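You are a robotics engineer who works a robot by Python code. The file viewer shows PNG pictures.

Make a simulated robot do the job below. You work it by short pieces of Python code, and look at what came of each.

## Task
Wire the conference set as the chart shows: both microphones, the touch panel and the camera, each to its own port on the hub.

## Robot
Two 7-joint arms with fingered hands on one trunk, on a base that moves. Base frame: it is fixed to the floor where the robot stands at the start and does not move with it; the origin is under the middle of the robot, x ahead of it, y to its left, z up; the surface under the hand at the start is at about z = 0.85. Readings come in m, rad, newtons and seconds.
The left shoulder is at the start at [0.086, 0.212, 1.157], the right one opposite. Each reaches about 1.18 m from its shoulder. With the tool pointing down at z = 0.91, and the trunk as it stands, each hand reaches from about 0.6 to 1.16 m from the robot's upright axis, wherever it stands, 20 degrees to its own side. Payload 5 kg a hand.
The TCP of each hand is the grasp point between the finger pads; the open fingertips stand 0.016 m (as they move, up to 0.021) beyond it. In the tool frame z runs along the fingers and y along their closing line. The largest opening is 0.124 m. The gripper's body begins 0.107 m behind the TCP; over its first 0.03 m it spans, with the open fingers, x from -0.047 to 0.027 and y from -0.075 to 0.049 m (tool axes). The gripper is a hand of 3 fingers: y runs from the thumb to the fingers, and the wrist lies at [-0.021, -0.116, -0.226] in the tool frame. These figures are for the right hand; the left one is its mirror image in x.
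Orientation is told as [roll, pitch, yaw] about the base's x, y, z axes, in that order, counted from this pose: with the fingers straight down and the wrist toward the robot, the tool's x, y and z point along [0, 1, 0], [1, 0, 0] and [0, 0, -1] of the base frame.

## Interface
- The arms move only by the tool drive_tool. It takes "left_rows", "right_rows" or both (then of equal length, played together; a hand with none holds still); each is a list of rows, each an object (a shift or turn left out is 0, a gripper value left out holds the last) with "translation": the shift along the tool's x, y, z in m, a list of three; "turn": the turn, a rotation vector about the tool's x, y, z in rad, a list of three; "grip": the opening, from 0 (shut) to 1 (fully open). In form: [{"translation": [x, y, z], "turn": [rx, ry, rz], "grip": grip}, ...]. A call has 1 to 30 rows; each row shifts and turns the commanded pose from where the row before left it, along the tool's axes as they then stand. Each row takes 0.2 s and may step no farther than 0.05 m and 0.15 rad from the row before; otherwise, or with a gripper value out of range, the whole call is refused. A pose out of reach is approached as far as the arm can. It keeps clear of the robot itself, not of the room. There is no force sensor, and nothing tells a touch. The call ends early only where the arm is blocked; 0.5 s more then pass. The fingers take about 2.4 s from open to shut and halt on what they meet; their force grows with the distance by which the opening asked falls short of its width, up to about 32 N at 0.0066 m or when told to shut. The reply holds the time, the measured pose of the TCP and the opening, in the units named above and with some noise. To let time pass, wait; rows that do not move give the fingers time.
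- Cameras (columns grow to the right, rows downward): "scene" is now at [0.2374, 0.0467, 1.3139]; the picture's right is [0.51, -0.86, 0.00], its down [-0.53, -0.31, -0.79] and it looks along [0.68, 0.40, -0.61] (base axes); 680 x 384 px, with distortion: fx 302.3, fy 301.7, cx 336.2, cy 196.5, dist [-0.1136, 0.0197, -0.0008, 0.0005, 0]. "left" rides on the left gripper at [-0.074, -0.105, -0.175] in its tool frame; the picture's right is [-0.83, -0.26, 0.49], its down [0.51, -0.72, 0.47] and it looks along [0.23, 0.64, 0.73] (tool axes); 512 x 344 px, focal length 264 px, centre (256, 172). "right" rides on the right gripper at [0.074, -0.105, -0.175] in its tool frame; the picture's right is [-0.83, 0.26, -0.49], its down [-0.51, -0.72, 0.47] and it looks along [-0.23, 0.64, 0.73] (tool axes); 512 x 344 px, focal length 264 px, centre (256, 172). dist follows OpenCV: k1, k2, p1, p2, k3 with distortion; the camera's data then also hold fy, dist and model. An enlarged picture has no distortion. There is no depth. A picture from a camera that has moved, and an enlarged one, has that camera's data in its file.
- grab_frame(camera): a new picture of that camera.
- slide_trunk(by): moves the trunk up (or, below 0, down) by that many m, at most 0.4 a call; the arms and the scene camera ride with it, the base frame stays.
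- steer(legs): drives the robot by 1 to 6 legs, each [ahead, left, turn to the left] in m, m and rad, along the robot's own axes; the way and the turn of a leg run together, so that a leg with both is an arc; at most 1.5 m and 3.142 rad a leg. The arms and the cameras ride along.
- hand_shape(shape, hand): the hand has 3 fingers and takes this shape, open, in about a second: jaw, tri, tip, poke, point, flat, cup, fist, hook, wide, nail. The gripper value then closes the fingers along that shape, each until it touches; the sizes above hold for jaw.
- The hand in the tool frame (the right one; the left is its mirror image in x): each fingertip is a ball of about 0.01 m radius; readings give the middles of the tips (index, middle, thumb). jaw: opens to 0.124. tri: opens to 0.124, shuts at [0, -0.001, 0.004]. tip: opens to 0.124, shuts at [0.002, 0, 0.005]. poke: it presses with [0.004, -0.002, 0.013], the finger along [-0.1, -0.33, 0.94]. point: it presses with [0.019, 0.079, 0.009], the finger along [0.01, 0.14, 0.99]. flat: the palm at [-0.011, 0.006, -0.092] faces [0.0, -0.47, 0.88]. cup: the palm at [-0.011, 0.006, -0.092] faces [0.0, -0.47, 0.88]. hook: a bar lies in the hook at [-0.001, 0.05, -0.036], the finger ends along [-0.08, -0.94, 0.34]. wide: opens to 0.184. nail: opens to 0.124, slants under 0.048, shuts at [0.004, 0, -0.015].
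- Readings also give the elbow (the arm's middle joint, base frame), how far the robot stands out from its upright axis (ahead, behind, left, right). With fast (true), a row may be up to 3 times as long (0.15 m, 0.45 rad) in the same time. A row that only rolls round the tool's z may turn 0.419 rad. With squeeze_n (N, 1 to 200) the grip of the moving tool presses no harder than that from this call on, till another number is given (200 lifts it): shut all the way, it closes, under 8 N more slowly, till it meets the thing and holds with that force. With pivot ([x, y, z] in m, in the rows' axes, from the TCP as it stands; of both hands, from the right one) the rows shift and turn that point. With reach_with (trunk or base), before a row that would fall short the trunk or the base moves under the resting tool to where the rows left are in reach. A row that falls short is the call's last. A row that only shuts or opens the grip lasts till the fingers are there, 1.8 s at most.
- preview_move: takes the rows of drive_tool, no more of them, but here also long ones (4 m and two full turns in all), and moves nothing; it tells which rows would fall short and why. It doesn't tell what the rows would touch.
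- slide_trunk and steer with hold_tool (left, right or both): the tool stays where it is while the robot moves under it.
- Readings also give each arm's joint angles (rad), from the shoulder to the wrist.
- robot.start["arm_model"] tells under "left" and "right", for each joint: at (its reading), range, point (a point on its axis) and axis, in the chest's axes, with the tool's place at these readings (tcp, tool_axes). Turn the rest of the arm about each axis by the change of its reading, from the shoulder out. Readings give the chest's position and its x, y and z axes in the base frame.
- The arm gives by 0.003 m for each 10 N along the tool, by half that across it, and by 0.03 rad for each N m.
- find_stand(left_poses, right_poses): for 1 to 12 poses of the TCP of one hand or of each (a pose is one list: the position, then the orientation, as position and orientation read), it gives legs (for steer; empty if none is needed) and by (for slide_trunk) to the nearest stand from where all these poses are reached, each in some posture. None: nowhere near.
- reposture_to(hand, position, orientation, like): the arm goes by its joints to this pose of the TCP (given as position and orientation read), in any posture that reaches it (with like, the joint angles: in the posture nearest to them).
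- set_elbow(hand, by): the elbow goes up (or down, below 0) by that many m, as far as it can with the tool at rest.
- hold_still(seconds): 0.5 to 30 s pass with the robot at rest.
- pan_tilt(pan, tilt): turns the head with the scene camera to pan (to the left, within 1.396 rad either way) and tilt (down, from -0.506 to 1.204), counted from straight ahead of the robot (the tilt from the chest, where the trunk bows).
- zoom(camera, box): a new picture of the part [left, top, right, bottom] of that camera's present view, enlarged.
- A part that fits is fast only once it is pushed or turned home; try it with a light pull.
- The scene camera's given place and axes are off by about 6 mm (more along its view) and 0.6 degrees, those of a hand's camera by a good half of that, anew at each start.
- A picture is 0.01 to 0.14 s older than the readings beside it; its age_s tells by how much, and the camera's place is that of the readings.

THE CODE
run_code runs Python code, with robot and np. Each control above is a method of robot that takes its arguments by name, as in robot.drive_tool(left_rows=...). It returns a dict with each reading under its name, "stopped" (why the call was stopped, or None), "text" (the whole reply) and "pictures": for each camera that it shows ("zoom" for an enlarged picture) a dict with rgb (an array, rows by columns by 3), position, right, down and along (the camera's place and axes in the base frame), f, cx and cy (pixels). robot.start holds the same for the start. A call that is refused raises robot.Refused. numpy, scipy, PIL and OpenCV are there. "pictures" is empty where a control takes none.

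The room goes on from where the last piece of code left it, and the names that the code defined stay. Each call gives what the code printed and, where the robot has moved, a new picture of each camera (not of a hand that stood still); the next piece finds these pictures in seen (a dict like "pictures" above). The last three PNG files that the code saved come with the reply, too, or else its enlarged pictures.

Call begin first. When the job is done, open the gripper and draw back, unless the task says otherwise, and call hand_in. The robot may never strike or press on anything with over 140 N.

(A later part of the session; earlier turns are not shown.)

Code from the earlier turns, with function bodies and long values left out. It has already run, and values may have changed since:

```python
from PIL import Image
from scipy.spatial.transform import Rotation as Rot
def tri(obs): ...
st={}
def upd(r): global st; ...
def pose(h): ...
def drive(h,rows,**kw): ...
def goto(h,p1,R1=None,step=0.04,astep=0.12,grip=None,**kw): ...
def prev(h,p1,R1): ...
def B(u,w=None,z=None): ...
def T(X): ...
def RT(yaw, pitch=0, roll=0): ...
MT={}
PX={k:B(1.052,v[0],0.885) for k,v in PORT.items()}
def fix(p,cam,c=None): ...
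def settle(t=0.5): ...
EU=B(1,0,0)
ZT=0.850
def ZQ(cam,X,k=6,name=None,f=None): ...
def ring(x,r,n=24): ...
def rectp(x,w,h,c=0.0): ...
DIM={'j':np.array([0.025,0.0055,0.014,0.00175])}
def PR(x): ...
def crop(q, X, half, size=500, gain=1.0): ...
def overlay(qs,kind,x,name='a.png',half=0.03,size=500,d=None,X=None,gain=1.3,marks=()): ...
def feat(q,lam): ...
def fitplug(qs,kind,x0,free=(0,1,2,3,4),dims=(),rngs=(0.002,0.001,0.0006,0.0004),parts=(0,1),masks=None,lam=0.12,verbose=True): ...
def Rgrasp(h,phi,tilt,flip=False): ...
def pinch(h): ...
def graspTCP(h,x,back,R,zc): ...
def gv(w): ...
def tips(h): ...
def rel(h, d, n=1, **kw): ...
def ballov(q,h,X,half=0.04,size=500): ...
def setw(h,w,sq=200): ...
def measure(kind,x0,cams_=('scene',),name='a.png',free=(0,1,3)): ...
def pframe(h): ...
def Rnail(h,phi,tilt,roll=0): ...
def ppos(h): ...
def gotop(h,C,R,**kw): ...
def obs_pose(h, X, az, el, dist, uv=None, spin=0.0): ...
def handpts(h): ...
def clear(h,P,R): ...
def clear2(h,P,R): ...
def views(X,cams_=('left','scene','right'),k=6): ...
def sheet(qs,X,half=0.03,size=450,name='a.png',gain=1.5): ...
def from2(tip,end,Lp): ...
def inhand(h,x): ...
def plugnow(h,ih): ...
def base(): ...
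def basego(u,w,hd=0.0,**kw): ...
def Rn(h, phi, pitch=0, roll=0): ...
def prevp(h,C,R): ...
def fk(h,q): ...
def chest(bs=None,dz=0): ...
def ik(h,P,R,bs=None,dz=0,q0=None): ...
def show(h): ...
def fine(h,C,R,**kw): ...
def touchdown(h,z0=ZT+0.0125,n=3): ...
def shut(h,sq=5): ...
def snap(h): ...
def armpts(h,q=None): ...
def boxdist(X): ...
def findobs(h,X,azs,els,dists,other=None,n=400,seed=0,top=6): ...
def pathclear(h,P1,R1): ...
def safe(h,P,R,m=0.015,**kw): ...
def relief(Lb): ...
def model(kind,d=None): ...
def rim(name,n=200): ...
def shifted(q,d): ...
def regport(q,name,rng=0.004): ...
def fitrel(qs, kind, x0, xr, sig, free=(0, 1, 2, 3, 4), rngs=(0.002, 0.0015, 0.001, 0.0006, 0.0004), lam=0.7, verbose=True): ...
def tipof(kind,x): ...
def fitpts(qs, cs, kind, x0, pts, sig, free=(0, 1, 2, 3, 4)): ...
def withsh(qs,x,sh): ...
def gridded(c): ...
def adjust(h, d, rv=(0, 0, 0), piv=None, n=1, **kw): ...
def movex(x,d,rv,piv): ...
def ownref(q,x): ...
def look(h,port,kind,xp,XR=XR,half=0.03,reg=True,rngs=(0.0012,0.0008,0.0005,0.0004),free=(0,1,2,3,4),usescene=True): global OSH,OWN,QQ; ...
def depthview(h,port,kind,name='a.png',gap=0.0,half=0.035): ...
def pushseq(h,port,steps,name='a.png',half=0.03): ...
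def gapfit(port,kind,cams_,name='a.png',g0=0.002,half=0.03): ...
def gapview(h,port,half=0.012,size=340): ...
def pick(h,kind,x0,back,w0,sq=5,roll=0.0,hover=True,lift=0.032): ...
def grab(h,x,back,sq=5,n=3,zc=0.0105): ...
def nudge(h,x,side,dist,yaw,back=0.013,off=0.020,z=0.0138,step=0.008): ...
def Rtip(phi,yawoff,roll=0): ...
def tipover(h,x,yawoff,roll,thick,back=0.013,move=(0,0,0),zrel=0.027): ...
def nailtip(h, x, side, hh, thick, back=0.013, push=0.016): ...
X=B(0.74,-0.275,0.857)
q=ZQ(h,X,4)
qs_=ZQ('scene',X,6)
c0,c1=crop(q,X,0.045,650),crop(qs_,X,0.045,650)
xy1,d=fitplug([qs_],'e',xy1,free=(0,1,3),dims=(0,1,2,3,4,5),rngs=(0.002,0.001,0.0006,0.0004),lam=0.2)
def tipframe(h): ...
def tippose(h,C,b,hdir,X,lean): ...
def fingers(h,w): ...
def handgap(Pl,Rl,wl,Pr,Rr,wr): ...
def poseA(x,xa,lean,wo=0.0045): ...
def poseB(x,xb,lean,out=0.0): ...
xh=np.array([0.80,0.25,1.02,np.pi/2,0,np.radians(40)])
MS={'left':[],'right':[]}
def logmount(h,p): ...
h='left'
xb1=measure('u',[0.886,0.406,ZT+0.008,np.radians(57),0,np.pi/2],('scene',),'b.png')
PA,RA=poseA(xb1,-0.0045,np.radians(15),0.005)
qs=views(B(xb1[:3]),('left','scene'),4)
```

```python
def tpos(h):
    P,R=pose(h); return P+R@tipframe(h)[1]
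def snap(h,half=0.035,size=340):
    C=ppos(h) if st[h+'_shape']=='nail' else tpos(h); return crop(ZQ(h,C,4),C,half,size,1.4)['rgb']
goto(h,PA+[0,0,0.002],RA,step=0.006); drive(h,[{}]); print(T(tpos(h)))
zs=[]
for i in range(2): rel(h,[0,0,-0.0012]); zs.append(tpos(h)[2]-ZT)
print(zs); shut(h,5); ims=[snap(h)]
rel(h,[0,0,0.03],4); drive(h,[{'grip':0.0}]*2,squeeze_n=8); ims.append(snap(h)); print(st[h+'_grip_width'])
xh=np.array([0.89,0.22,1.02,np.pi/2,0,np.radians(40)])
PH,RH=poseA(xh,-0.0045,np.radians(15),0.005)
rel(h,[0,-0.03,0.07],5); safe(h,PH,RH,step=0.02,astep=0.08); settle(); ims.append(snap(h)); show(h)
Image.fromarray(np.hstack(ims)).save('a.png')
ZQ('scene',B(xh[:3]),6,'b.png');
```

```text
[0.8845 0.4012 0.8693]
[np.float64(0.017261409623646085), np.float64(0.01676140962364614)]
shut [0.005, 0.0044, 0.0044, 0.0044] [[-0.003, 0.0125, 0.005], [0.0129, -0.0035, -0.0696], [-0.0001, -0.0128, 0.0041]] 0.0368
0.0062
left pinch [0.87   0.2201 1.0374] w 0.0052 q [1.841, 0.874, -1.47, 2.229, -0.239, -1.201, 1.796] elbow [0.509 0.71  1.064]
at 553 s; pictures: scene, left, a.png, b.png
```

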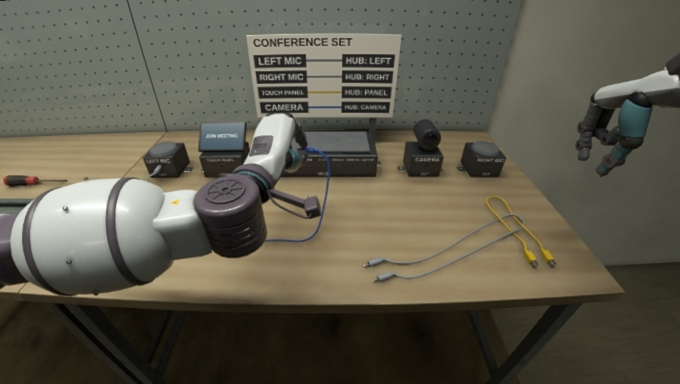

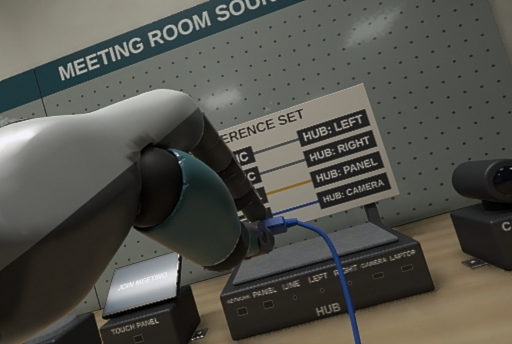

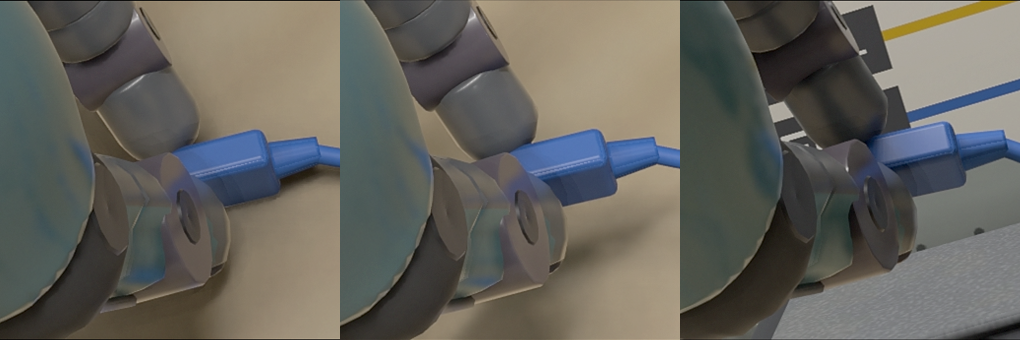

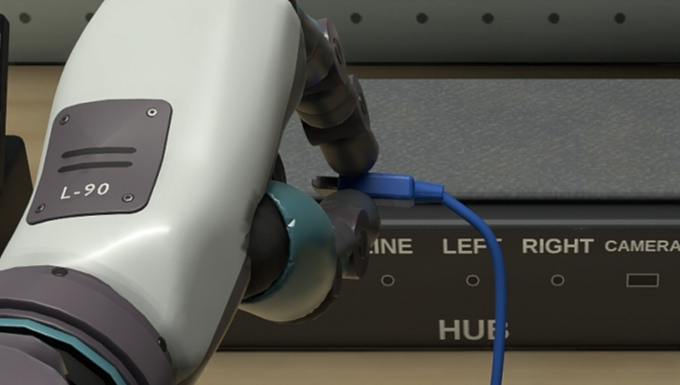

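```python
def fused(h,q):
    # replace a hand camera's noisy pose by the TCP reading and the mount, so that it agrees with the fingers
    p=q['raw']; logmount(h,p); P,R=pose(h); c,Rc=MNT[h]; r=dict(p); r['position']=P+R@c; r['right'],r['down'],r['along']=(R@Rc).T
    return fix(r,h)
def nomrot(r,d,a):
    U,_,Vt=np.linalg.svd(np.array([r,d,a]).T); return U@Vt
MNT={'right':(np.array([0.0743,-0.1052,-0.1746]),nomrot([-0.83,0.2615,-0.492],[-0.5072,-0.721,0.472],[-0.231,0.6417,0.7314])),
     'left':(np.array([-0.0743,-0.1052,-0.1746]),nomrot([-0.83,-0.2615,0.492],[0.5072,-0.721,0.472],[0.231,0.6417,0.7314]))}
PB,RB=poseB(xh,-0.019,np.radians(-40),0.035)
print(prev('right',PB+B(0,-0.1,0.03),RB)[:200])
goto('right',PB+B(0,-0.12,0.03),RB); print(prev('right',PB,RB)[:200]); goto('right',PB,RB,step=0.02); settle(); show('right')
X=B(xh[:3])+B(0,-0.015,0)
Q=[ZQ('scene',X,6),fused('left',ZQ('left',X,4)),fused('right',ZQ('right',X,4))]
overlay(Q,'u',xh,'a.png',half=0.035,size=450,X=X); print(st['left_grip_width'])
```

```text
every row is in reach
right fingertips at the last pose, as now bent (base frame): [[0.854, 0.354, 1.055], [0.869, 0.308, 1.104], [0.82, 0.345, 1.086]]
every row is in reach
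right fingertips at the last pose, as now bent (base frame): [[0.829, 0.451, 1.032], [0.843, 0.405, 1.08], [0.795, 0.442, 1.063]]
right pinch [0.9192 0.1685 1.059 ] w 0.0264 q [2.056, 0.538, -1.23, 1.433, 1.682, -1.428, 1.4] elbow [ 0.607 -0.274  1.132]
0.006
at 559 s; pictures: scene, right, a.png
```

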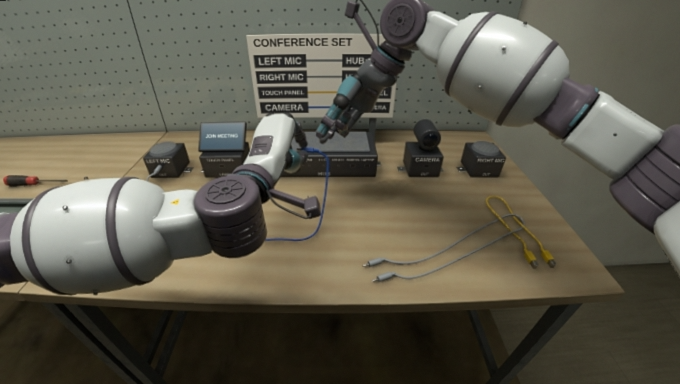

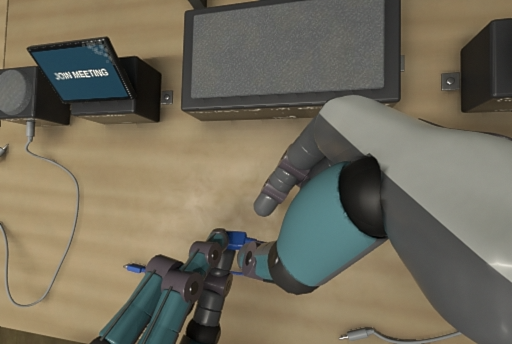

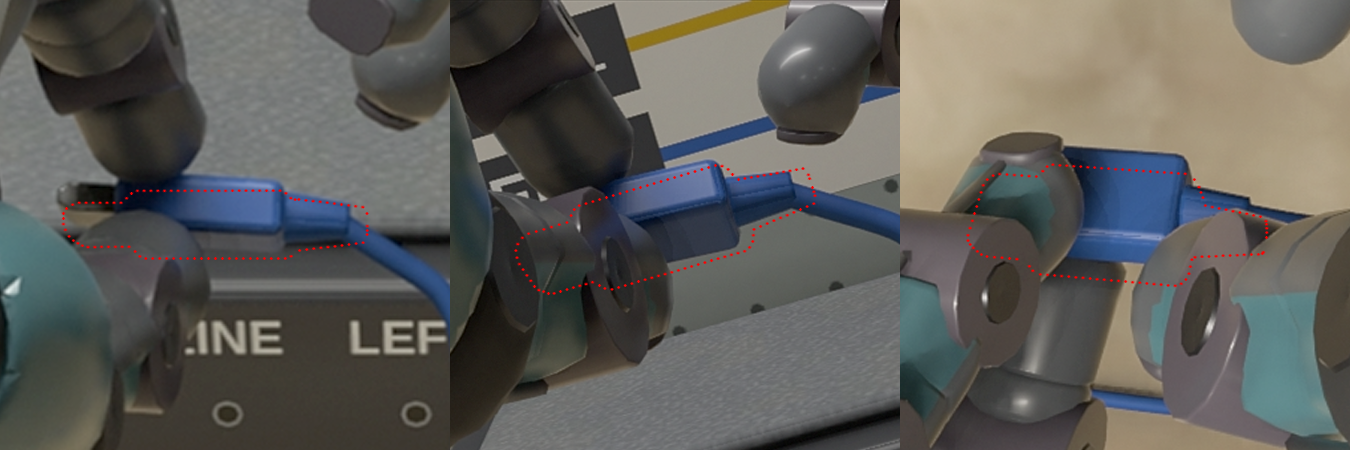

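```python
def relief(Lb,L=0.011): return np.vstack([ring(-Lb,0.004 if L>0.01 else 0.0036),ring(-Lb-L,0.0027)])
def model(kind,d=None):
    d=DIM[kind] if d is None else d
    if kind=='j':
        Lb,rb,Lp,rp=d
        return [np.vstack([ring(0,rb),ring(-Lb,rb)]),np.vstack([ring(0,rp),ring(Lp-0.0017,rp),ring(Lp,rp*0.5)]),relief(Lb)]
    Lb,Wb,Hb,Ln,Wn,Hn,ch=d; c=0.0015
    return [np.vstack([rectp(0,Wb-2*c,Hb-2*c),rectp(-c*.3,Wb-.6*c,Hb-.6*c,c*.7),rectp(-c,Wb,Hb,c),rectp(-Lb+c,Wb,Hb,c),rectp(-Lb+c*.3,Wb-.6*c,Hb-.6*c,c*.7),rectp(-Lb,Wb-2*c,Hb-2*c)]),np.vstack([rectp(0,Wn,Hn),rectp(Ln-ch,Wn,Hn),rectp(Ln,Wn-ch,Hn-ch)]),relief(Lb,0.0095)]
DIM['j'][1]=0.0058
x0=xh+np.array([0.001,0.001,0.003,0,0,0])
XH=[[(-1,-0.012),(0.002,1)],[(-1,-0.013)],[(-0.027,-0.012)]]
xa,QQ=fitrel(Q,'u',x0,XH,[0.0002,0.001,0.001],free=(0,1,2,3,4,5),rngs=(0.003,0.002,0.0015,0.001,0.0006,0.0004),lam=0.15)
overlay(QQ,'u',xa,'a.png',half=0.035,size=450,X=X)
P,Rp=PR(xa); print('A tips in plug frame',[(Rp.T@(B(t)-P)*1000).round(1) for t in tips('left')[[0,2]]],'B',[(Rp.T@(B(t)-P)*1000).round(1) for t in tips('right')[[0,2]]])
```

```text
fit [0.8932 0.2213 1.0218] deg [88.6 -4.  42.6] n [148, 134, 70] inl [0.91, 0.98, 0.96] shift mm [[0.06, -0.0], [-0.71, -0.35], [-0.7, -0.27]]
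A tips in plug frame [array([-3. ,  9.2, 10.6]), array([ -3.7,   8.2, -14.7])] B [array([-41.7, -17.5,  32.2]), array([-38.9,  29.6,  29.9])]
at 559 s; pictures: a.png
```

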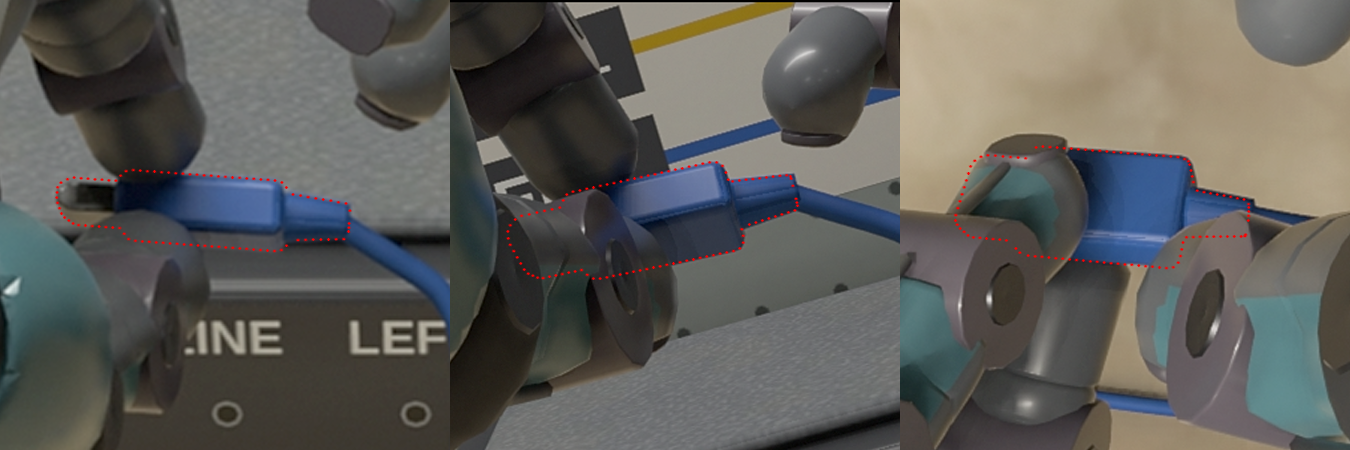

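```python
def tipsin(h,x):
    P,Rp=PR(x); return np.array([(Rp.T@(B(t)-P)*1000).round(1) for t in tips(h)[[0,2]]])
def hfit(kind,x0,XH=XH,rngs=(0.002,0.0015,0.001,0.0006,0.0004),name='a.png',balls=None):
    P,Rp=PR(x0); X=P-0.015*Rp[:,0]
    Q=[ZQ('scene',X,6),fused('left',ZQ('left',X,4)),fused('right',ZQ('right',X,4))]
    x,QQ=fitrel(Q,kind,x0,XH,[0.0002,0.001,0.001],free=(0,1,2,3,4,5),rngs=rngs,lam=0.15)
    overlay(QQ,kind,x,name,half=0.035,size=450,X=X)
    print('L tips',tipsin('left',x).tolist(),'R tips',tipsin('right',x).tolist(),'w',st['left_grip_width'],st['right_grip_width']); return x
LB=np.radians(-40)
P1,RB=poseB(xa,-0.020,LB,0.022); P2,_=poseB(xa,-0.020,LB,0.0)
print(prev('right',P2,RB)[:200])
goto('right',P1,RB,step=0.01); drive('right',[{}]); goto('right',P2,RB,step=0.005); settle()
xa=hfit('u',xa,[[(-1,-0.027),(0.002,1)],[(-1,-0.013)],[(-0.02,-0.012)]])
```

```text
every row is in reach
right fingertips at the last pose, as now bent (base frame): [[0.807, 0.468, 1.006], [0.822, 0.419, 1.051], [0.774, 0.458, 1.038]]
fit [0.8941 0.2213 1.0209] deg [87.5 -2.5 38.6] n [100, 110, 33] inl [0.92, 0.79, 0.94] shift mm [[0.02, 0.02], [-0.68, -0.37], [-0.01, -0.51]]
L tips [[-3.3, 9.7, 11.3], [-3.8, 10.5, -13.9]] R tips [[-20.8, -23.4, -0.5], [-20.5, 23.8, 2.7]] w 0.006 0.0264
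at 562 s; pictures: scene, right, a.png
```

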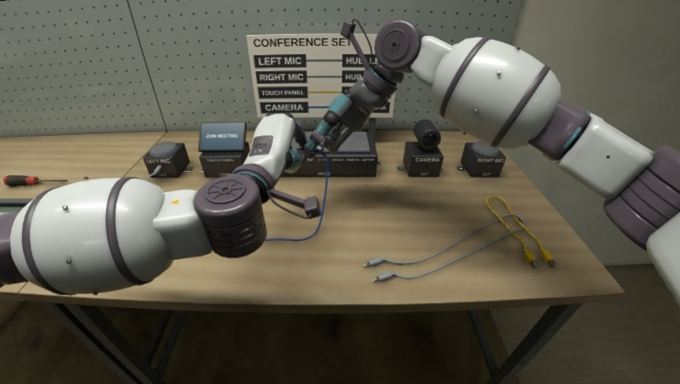

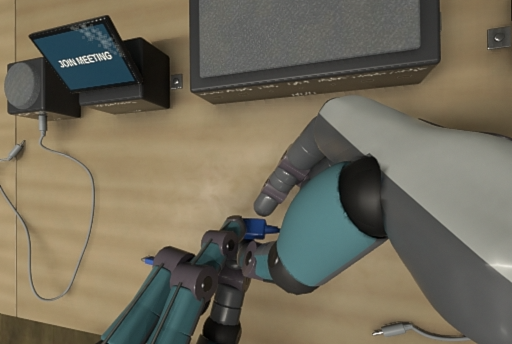

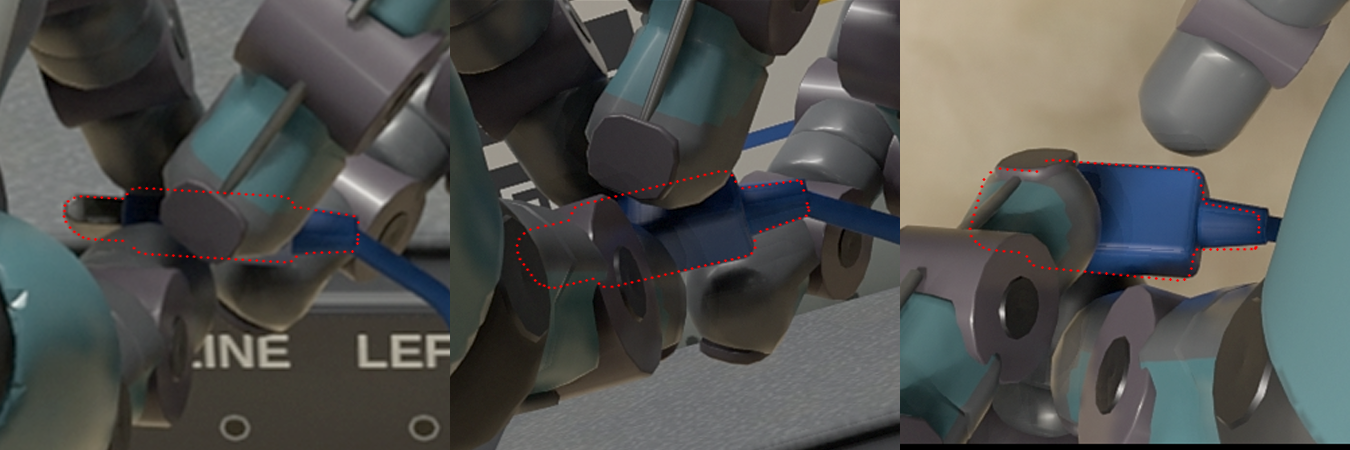

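```python
drive('right',[{'translation':[0,0,0.0015]}])
shut('right',5); ims=[snap('right')]
drive('left',[{'grip':gv(0.02)}],squeeze_n=200); drive('left',[{}]*2); print(st['left_grip_width'],st['right_grip_width']); ims.append(snap('right'))
drive('left',[{'translation':[0.004,0,-0.01]}]*4); drive('right',[{'grip':0.0}]*2,squeeze_n=10); settle(); ims.append(snap('right')); print(st['right_grip_width'],st['right_fingertips'])
Image.fromarray(np.hstack(ims)).save('b.png')
xa=hfit('u',xa,[[(-1,-0.027),(-0.008,1)],[(-1,-0.02)],[(-0.012,1)]])
```

```text
shut [0.0127, 0.012, 0.012, 0.012] [[0.0023, 0.0155, 0.0058], [-0.0138, -0.0038, -0.0674], [0.0002, -0.0169, 0.004]] 0.1822
0.0209 0.012
0.0094 [[0.0023, 0.0155, 0.0058], [-0.0136, -0.0029, -0.0694], [0.0002, -0.0163, 0.004]]
fit [0.8948 0.2219 1.0205] deg [89.1 -5.8 44.5] n [154, 88, 128] inl [0.92, 0.93, 0.99] shift mm [[-0.05, -0.03], [0.93, -0.32], [0.27, 0.89]]
L tips [[25.7, 43.4, 9.5], [19.9, 40.0, -30.7]] R tips [[-18.6, -14.2, -0.5], [-17.4, 17.7, -1.3]] w 0.0209 0.0094
at 571 s; pictures: scene, right, left, b.png, a.png
```

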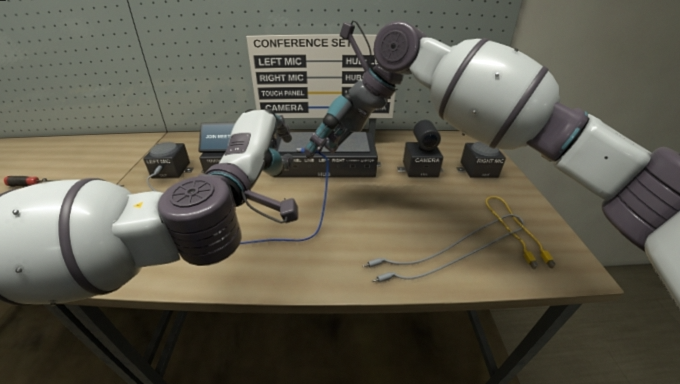

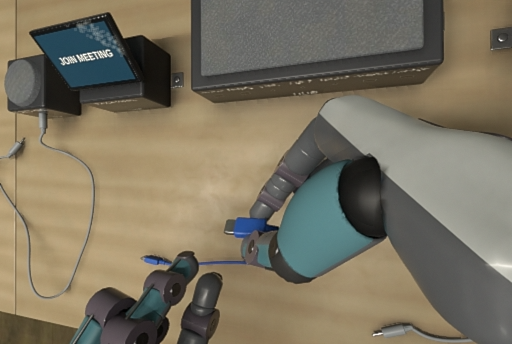

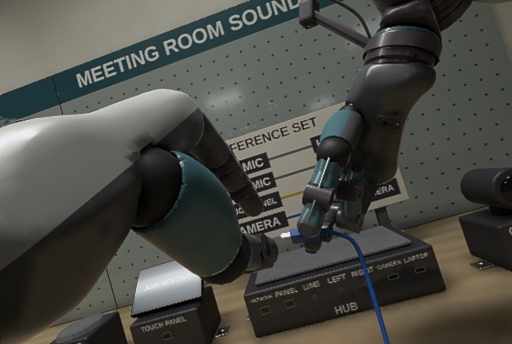

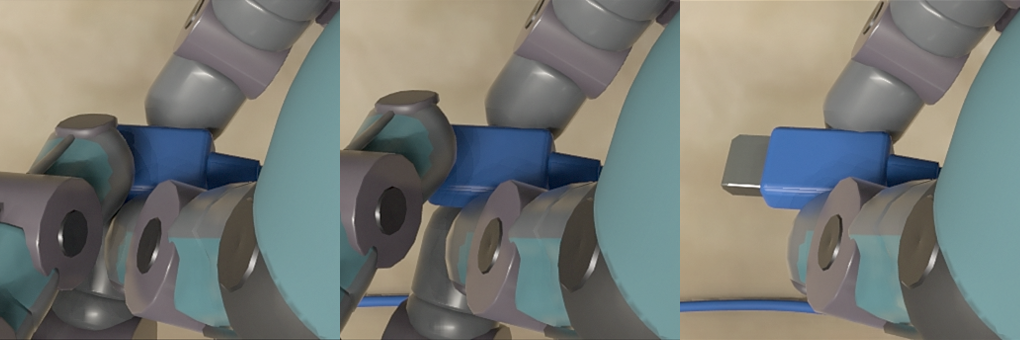

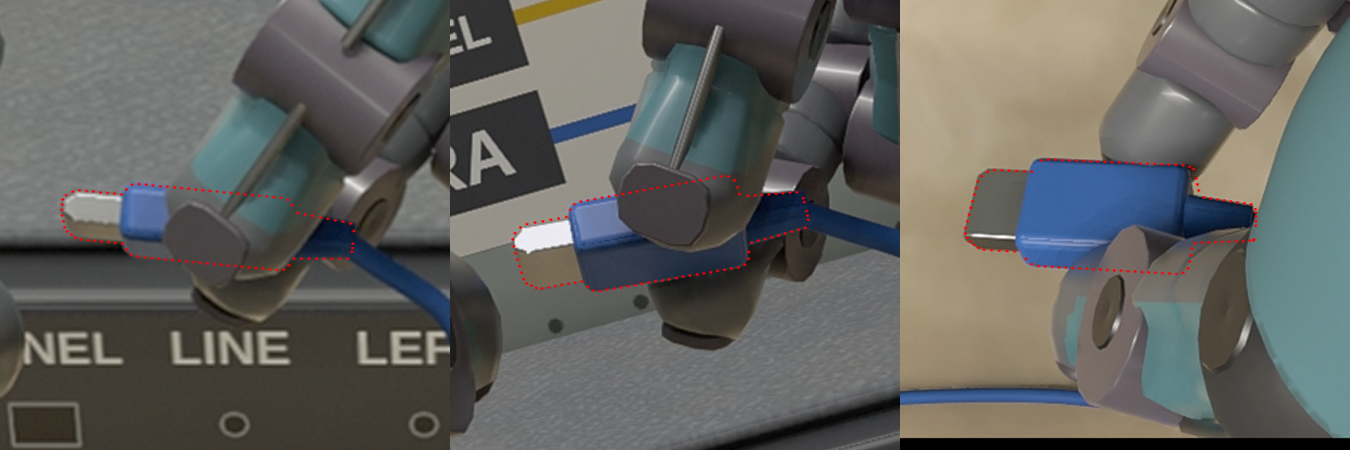

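```python
def toolfor(ih,x):
    P,Rp=PR(x); R=Rp@ih[1].T; return P-R@ih[0],R
def portx(port,gap,dz=0,roll=0): return np.r_[T(PX[port])+[-gap,0,dz],0,0,roll]
h='right'; IH=inhand(h,xa); print(IH[0])
rel('left',[-0.03,0.15,0.03],5); safe('left',B(0.78,0.62,1.10),RT(0,-0.3))
P,R=toolfor(IH,portx('CAM',0.05,0.005)); q_,e,pts=ik(h,P,R); print(q_.round(2),e,pts,clear(h,P,R))
P1,R1=toolfor(IH,np.array([0.91,0.05,0.98,np.radians(45),0,np.radians(15)]))
print(prev(h,P1,R1)[:100]); goto(h,P1,R1,step=0.02,astep=0.08); print(st['right_grip_width'])
print(prev(h,P,R)[:100]); goto(h,P,R,step=0.015,astep=0.08); settle(); show(h)
cand=findobs('left',PX['CAM']-0.01*EU,(99,106),(8,18),(0.33,0.55),other=toolfor(IH,portx('CAM',0.0)),n=800)
```

```text
[ 0.0158 -0.0008  0.0156]
[ 1.91  0.65 -1.48  1.69  0.52 -1.93  2.8 ] 0.0012403895606844574 [[ 0.5745 -0.3179  1.0712]
 [ 0.832   0.0422  1.0552]] 0.023339211971845204
every row is in reach
right fingertips at the last pose, as now bent (base frame): [[0.853, 0.301, 0
0.01
every row is in reach
right fingertips at the last pose, as now bent (base frame): [[0.966, 0.191, 0
right pinch [ 0.968  -0.0957  0.9126] w 0.0101 q [1.957, 0.651, -1.534, 1.693, 0.565, -1.913, 2.827] elbow [ 0.578 -0.316  1.087]
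(np.float64(106.0), np.float64(11.0), 0.38, array([427.,  64.]), 1.29, np.float64(0.048), np.float64(0.073)) [1.101 0.136 1.019] [ 1.95  0.6  -1.51  1.35  0.49  0.25  0.07] 0.053
(np.float64(104.0), np.float64(15.0), 0.44, array([358.,  88.]), 1.13, np.float64(0.054), np.float64(0.079)) [1.088 0.157 1.017] [ 2.27  0.59 -1.92  1.32  0.32  0.39  0.39] 0.059
(np.float64(106.0), np.float64(15.0), 0.47, array([431., 131.]), 1.24, np.float64(0.058), np.float64(0.095)) [1.059 0.183 1.059] [ 2.14  0.71 -1.71  1.38  0.39  0.48  0.42] 0.063
(np.float64(105.0), np.float64(9.0), 0.48, array([367.,  99.]), 1.42, np.float64(0.065), np.float64(0.076)) [1.043 0.196 1.029] [ 2.05  0.76 -1.64  1.47  0.28  0.45  0.04] 0.07
(np.float64(106.0), np.float64(14.0), 0.49, array([428., 141.]), 1.18, np.float64(0.052), np.float64(0.107)) [1.052 0.206 1.051] [ 2.11  0.74 -1.7   1.38  0.39  0.54  0.46] 0.057
(np.float64(101.0), np.float64(16.0), 0.49, array([345., 108.]), 1.09, np.float64(0.054), np.float64(0.103)) [1.079 0.193 1.026] [ 2.31  0.62 -1.96  1.25  0.2   0.59  0.51] 0.058
at 580 s; pictures: scene, right, left
```

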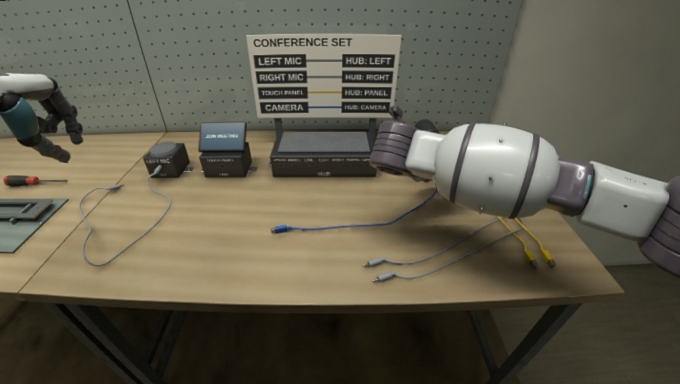

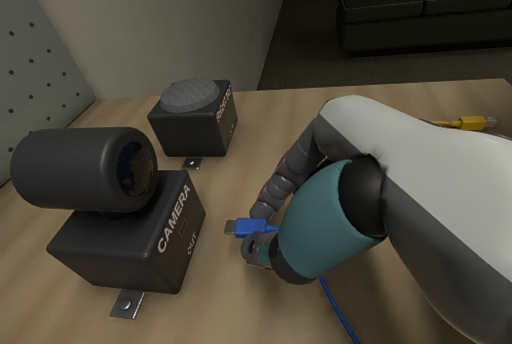

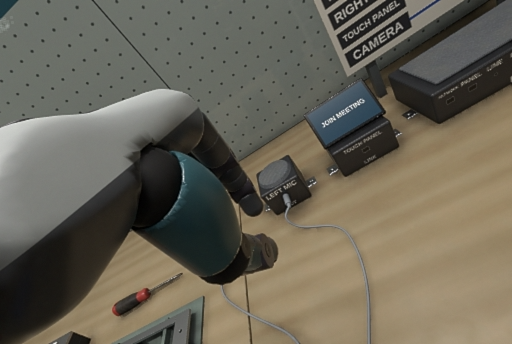

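```python
P,R=cand[1]
safe('left',P+B(-0.1,0.12,0.07),R); safe('left',P,R)
P,R=toolfor(IH,portx('CAM',0.0095+0.009,0.0)); goto(h,P,R,step=0.008); settle(); show(h)
def look2(h,port,kind,xp,XR2=None,half=0.025,free=(0,1,2,3,4,5),rngs=(0.002,0.0015,0.001,0.0006,0.0004),reg=(True,True),lam=0.4,usescene=False):
    # both hand cameras see the port: register each on it, then fit the plug
    global QQ,SH2
    o='left' if h=='right' else 'right'; X=PX[port]-0.016*EU
    Q=[fused(o,ZQ(o,X,6)),fused(h,ZQ(h,X,5))]
    SH2=[regport(q,port) if reg[i] else SH2[i] for i,q in enumerate(Q)]
    Q=[shifted(q,s) for q,s in zip(Q,SH2)]
    XR2=XR2 or [[(-0.006,1),(-1,-0.03)],[(-0.012,1)]]; sig=[0.00005 if reg[0] else 0.0006,0.00005 if reg[1] else 0.0006]
    if usescene: Q.append(ZQ('scene',X,6)); XR2=XR2+[usescene]; sig.append(0.0003)
    x,QQ=fitrel(Q,kind,xp,XR2,sig,free=free,rngs=rngs,lam=lam)
    print('tip-port mm',(T(tipof(kind,x)-PX[port])*1000).round(2),'w',st[h+'_grip_width'])
    overlay(QQ,kind,x,'a.png',half=half,size=600 if len(Q)==2 else 450,X=X,gain=1.6,marks=list(rim(port,8)))
    return x
xc=look2(h,'CAM','u',plugnow(h,IH))
```

```text
right pinch [ 0.9998 -0.0948  0.9061] w 0.0088 q [1.951, 0.611, -1.527, 1.592, 0.557, -1.861, 2.793] elbow [ 0.585 -0.302  1.083]
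reg left CAM [ 0.66 -2.65] mm score 5.63
reg right CAM [1.22 0.71] mm score 6.0
fit [ 1.029  -0.0974  0.8899] deg [-1.5  0.9 -4.5] n [105, 129] inl [0.85, 0.98] shift mm [[-0.0, -0.0], [-0.0, 0.0]]
tip-port mm [-8.51  1.11 -0.33] w 0.0088
at 587 s; pictures: scene, right, left, a.png
```

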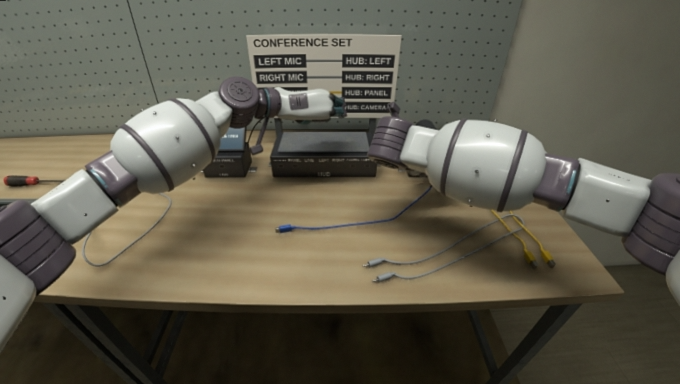

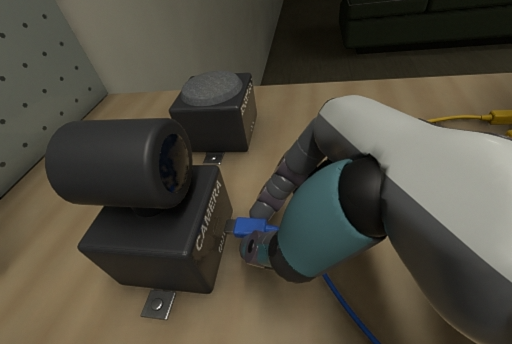

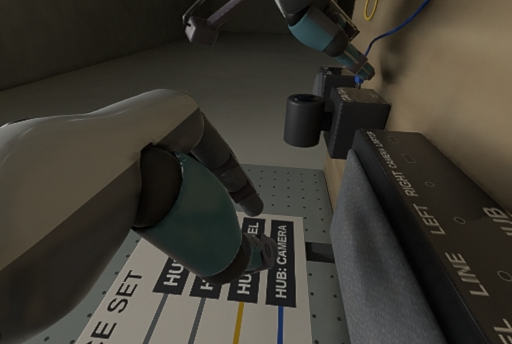

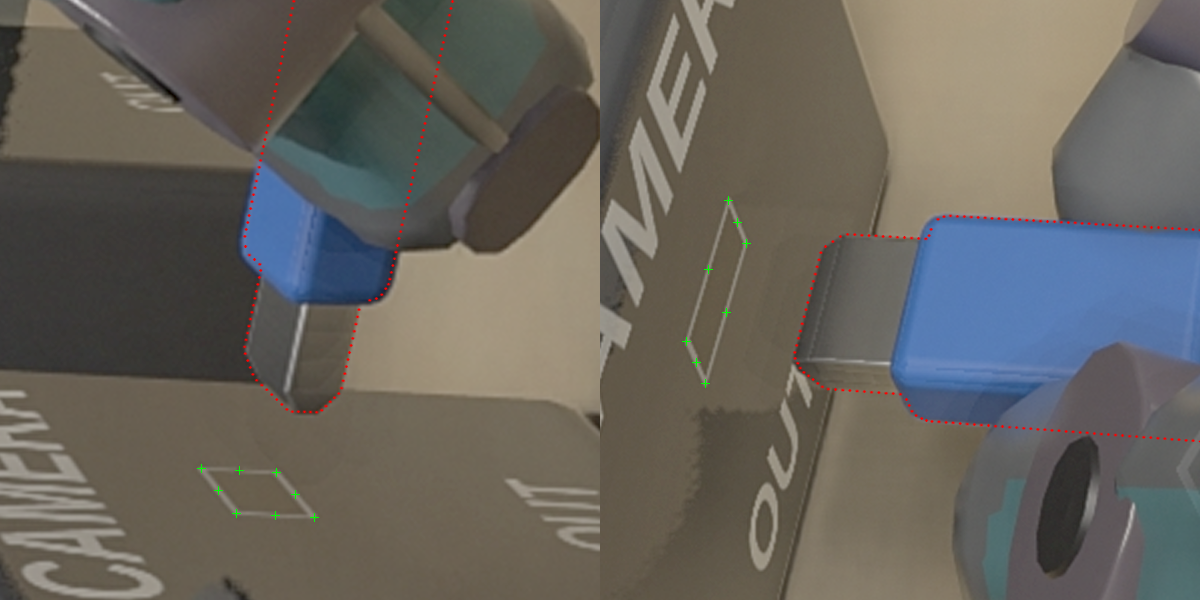

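```python
def align(h,port,kind,x,gap,gain=1.0,roll=True):
    tp=tipof(kind,x); d=T(PX[port]-tp)-[gap,0,0]
    e=x[3:].copy()
    if not roll: e[2]=0
    rv=-Rot.from_euler('ZYX',e).as_rotvec()*gain
    adjust(h,d,rv,tp,max(2,int(np.linalg.norm(d)/0.002)+1,int(np.linalg.norm(rv)/0.03)+1)); settle()
    return movex(x,d,rv,tp)
xc=look2(h,'CAM','u',align(h,'CAM','u',xc,0.003))
```

```text
reg left CAM [ 0.56 -2.7 ] mm score 5.04
reg right CAM [1.4  1.16] mm score 5.99
fit [ 1.0351 -0.0991  0.8891] deg [-0.3  0.2  1.4] n [117, 131] inl [0.85, 0.96] shift mm [[0.0, -0.0], [-0.0, -0.0]]
tip-port mm [-2.37 -0.43 -1.01] w 0.0088
at 589 s; pictures: scene, right, a.png
```

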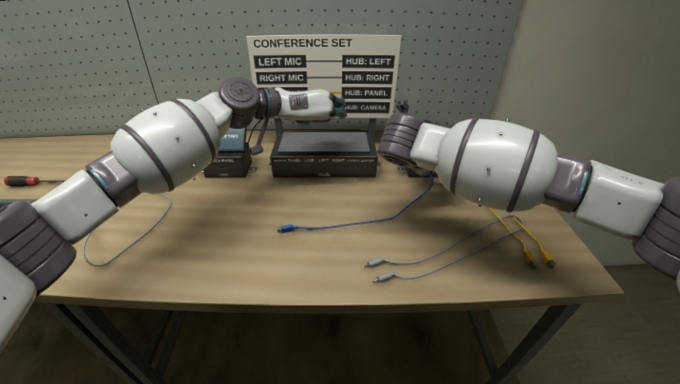

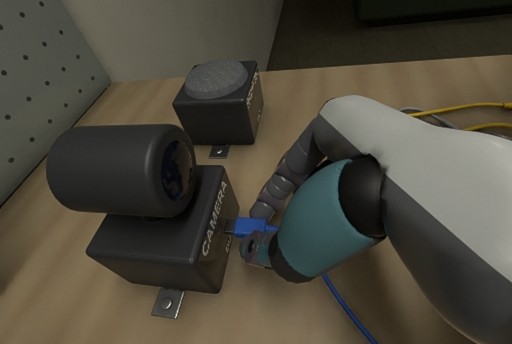

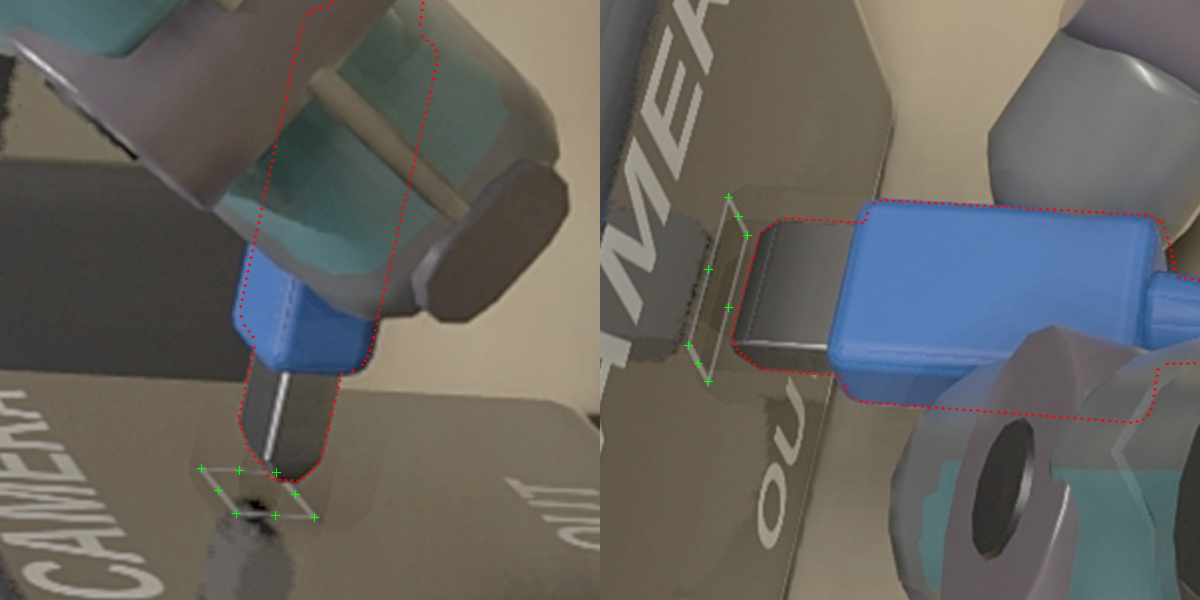

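```python
def shift_to(h,port,kind,x,gap):
    d=T(PX[port]-tipof(kind,x))-[gap,0,0]; adjust(h,d,n=2); settle(); y=x.copy(); y[:3]+=d; return y
xc=look2(h,'CAM','u',shift_to(h,'CAM','u',xc,0.002),rngs=(0.0015,0.001,0.0006,0.0004))
```

```text
reg left CAM [ 0.72 -2.69] mm score 4.33
reg right CAM [ 0.62 -0.66] mm score 4.02
fit [ 1.0363 -0.099   0.8902] deg [-0.2  0.1  2.1] n [115, 133] inl [0.9, 0.98] shift mm [[0.0, -0.01], [-0.01, 0.0]]
tip-port mm [-1.17 -0.33  0.04] w 0.0088
at 590 s; pictures: scene, a.png
```

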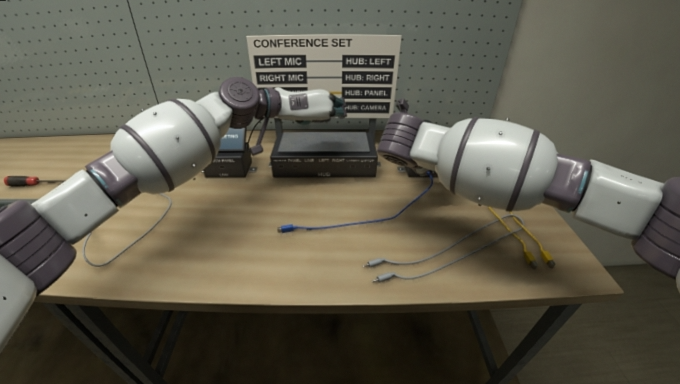

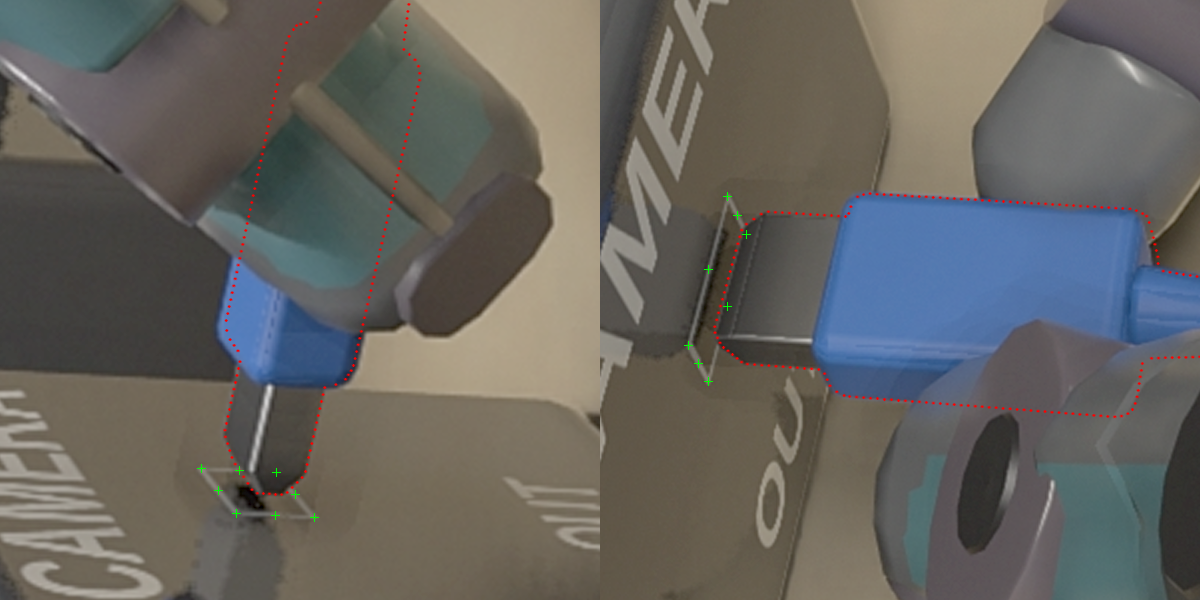

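```python
def pushseq(h,port,steps,name='a.png',half=0.022):
    o='left' if h=='right' else 'right'; X=PX[port]-0.012*EU; rows=[]
    for s_ in steps:
        if s_: adjust(h,[s_,0,0],n=max(1,int(abs(s_)/0.001)))
        settle(); print(s_,T(tpos(h) if st[h+'_shape']=='tip' else ppos(h)),st[h+'_grip_width'],st[h+'_fingertips'][0],st[h+'_fingertips'][2])
        rows.append(np.vstack([crop(ZQ(o,X),X,half,340,1.6)['rgb'],crop(ZQ(h,X,4),X,half*1.2,340,1.6)['rgb']]))
    Image.fromarray(np.hstack(rows)).save(name)
adjust(h,[0,0.0003,0]); pushseq(h,'CAM',[0.004,0.003])
```

```text
0.004 [ 1.0198 -0.0978  0.8922] 0.0086 [0.0023, 0.0155, 0.0058] [0.0, -0.0156, 0.0037]
0.003 [ 1.0215 -0.0981  0.8899] 0.0085 [0.0034, 0.0153, 0.0057] [-0.0005, -0.0162, 0.0034]
at 594 s; pictures: scene, right, a.png
```

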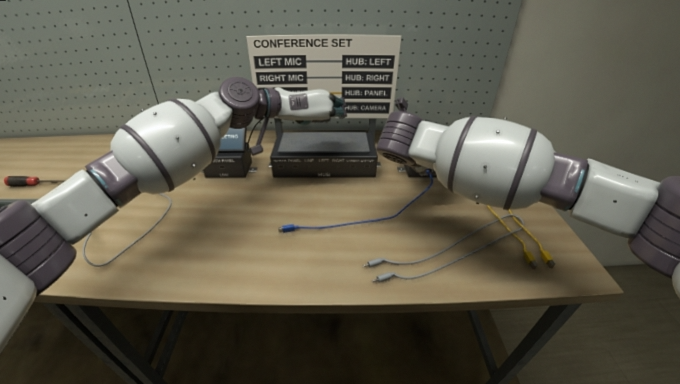

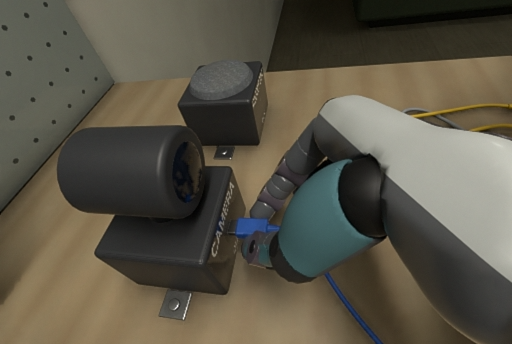

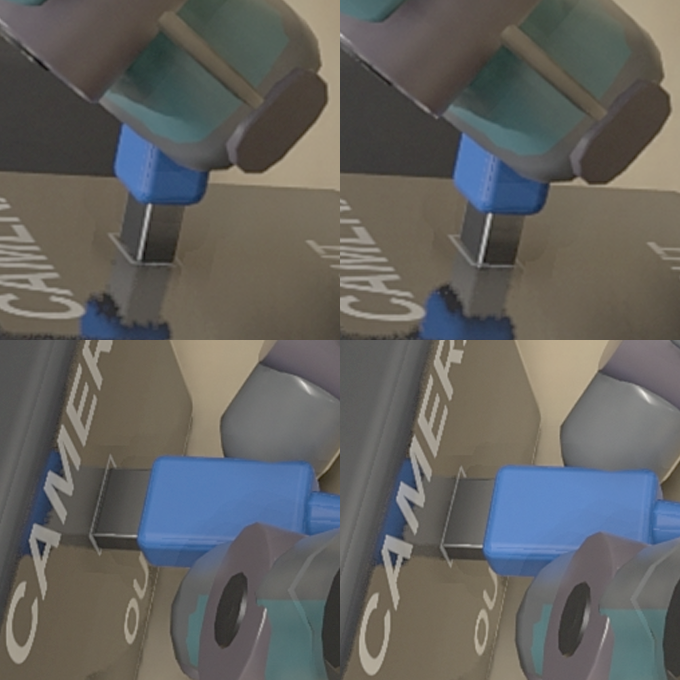

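```python
drive(h,[{'grip':0.0}]*3,squeeze_n=20); pushseq(h,'CAM',[0,0.003,0.003])
```

```text
0 [ 1.0218 -0.0981  0.8899] 0.0087 [0.0034, 0.0145, 0.0049] [-0.0004, -0.0155, 0.0031]
0.003 [ 1.0252 -0.0973  0.892 ] 0.0086 [0.0033, 0.0154, 0.0051] [-0.0004, -0.0155, 0.0031]
0.003 [ 1.026  -0.0989  0.8923] 0.0087 [0.0026, 0.0148, 0.0052] [-0.0016, -0.0146, 0.0035]
at 598 s; pictures: scene, right, a.png
```

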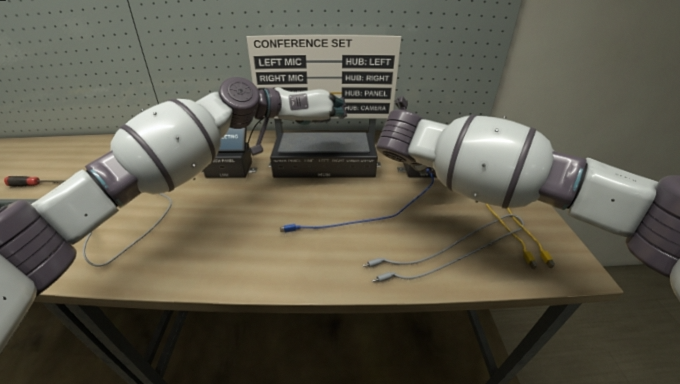

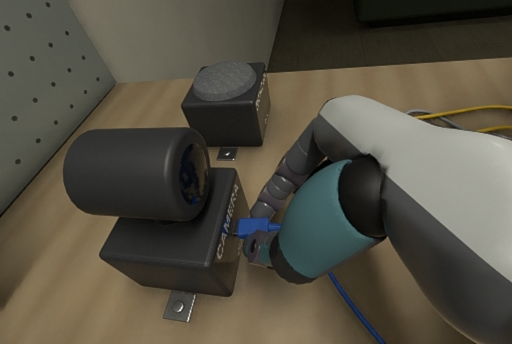

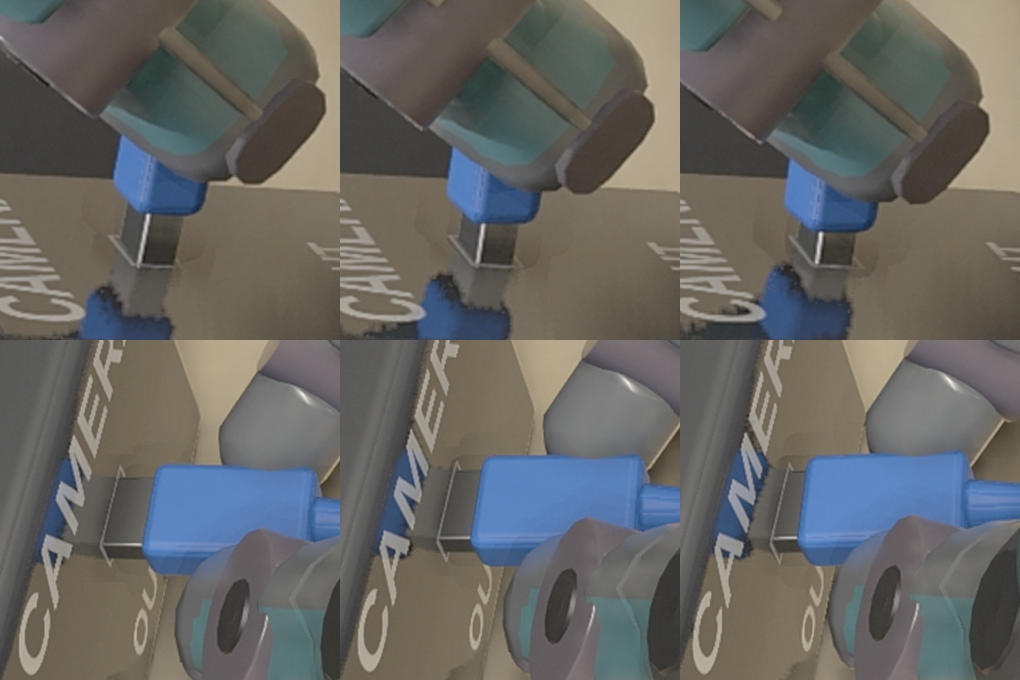

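```python
XIN=[[(-0.004,0.003),(-1,-0.03)],[(-0.027,0.003)]]
xp=portx('CAM',0.0045); xp[2]+=0.0007; xp[4]=np.radians(5); xp[3]=np.radians(3)
xc=look2(h,'CAM','u',xp,XIN)
```

```text
reg left CAM [ 0.12 -2.24] mm score 3.01
reg right CAM [-2.86 -3.7 ] mm score 3.33
fit [ 1.0433 -0.0992  0.8908] deg [ 5.2  2.7 -2.3] n [64, 54] inl [0.95, 0.83] shift mm [[0.0, -0.0], [-0.0, -0.0]]
tip-port mm [5.71 0.35 0.2 ] w 0.0087
at 598 s; pictures: a.png
```

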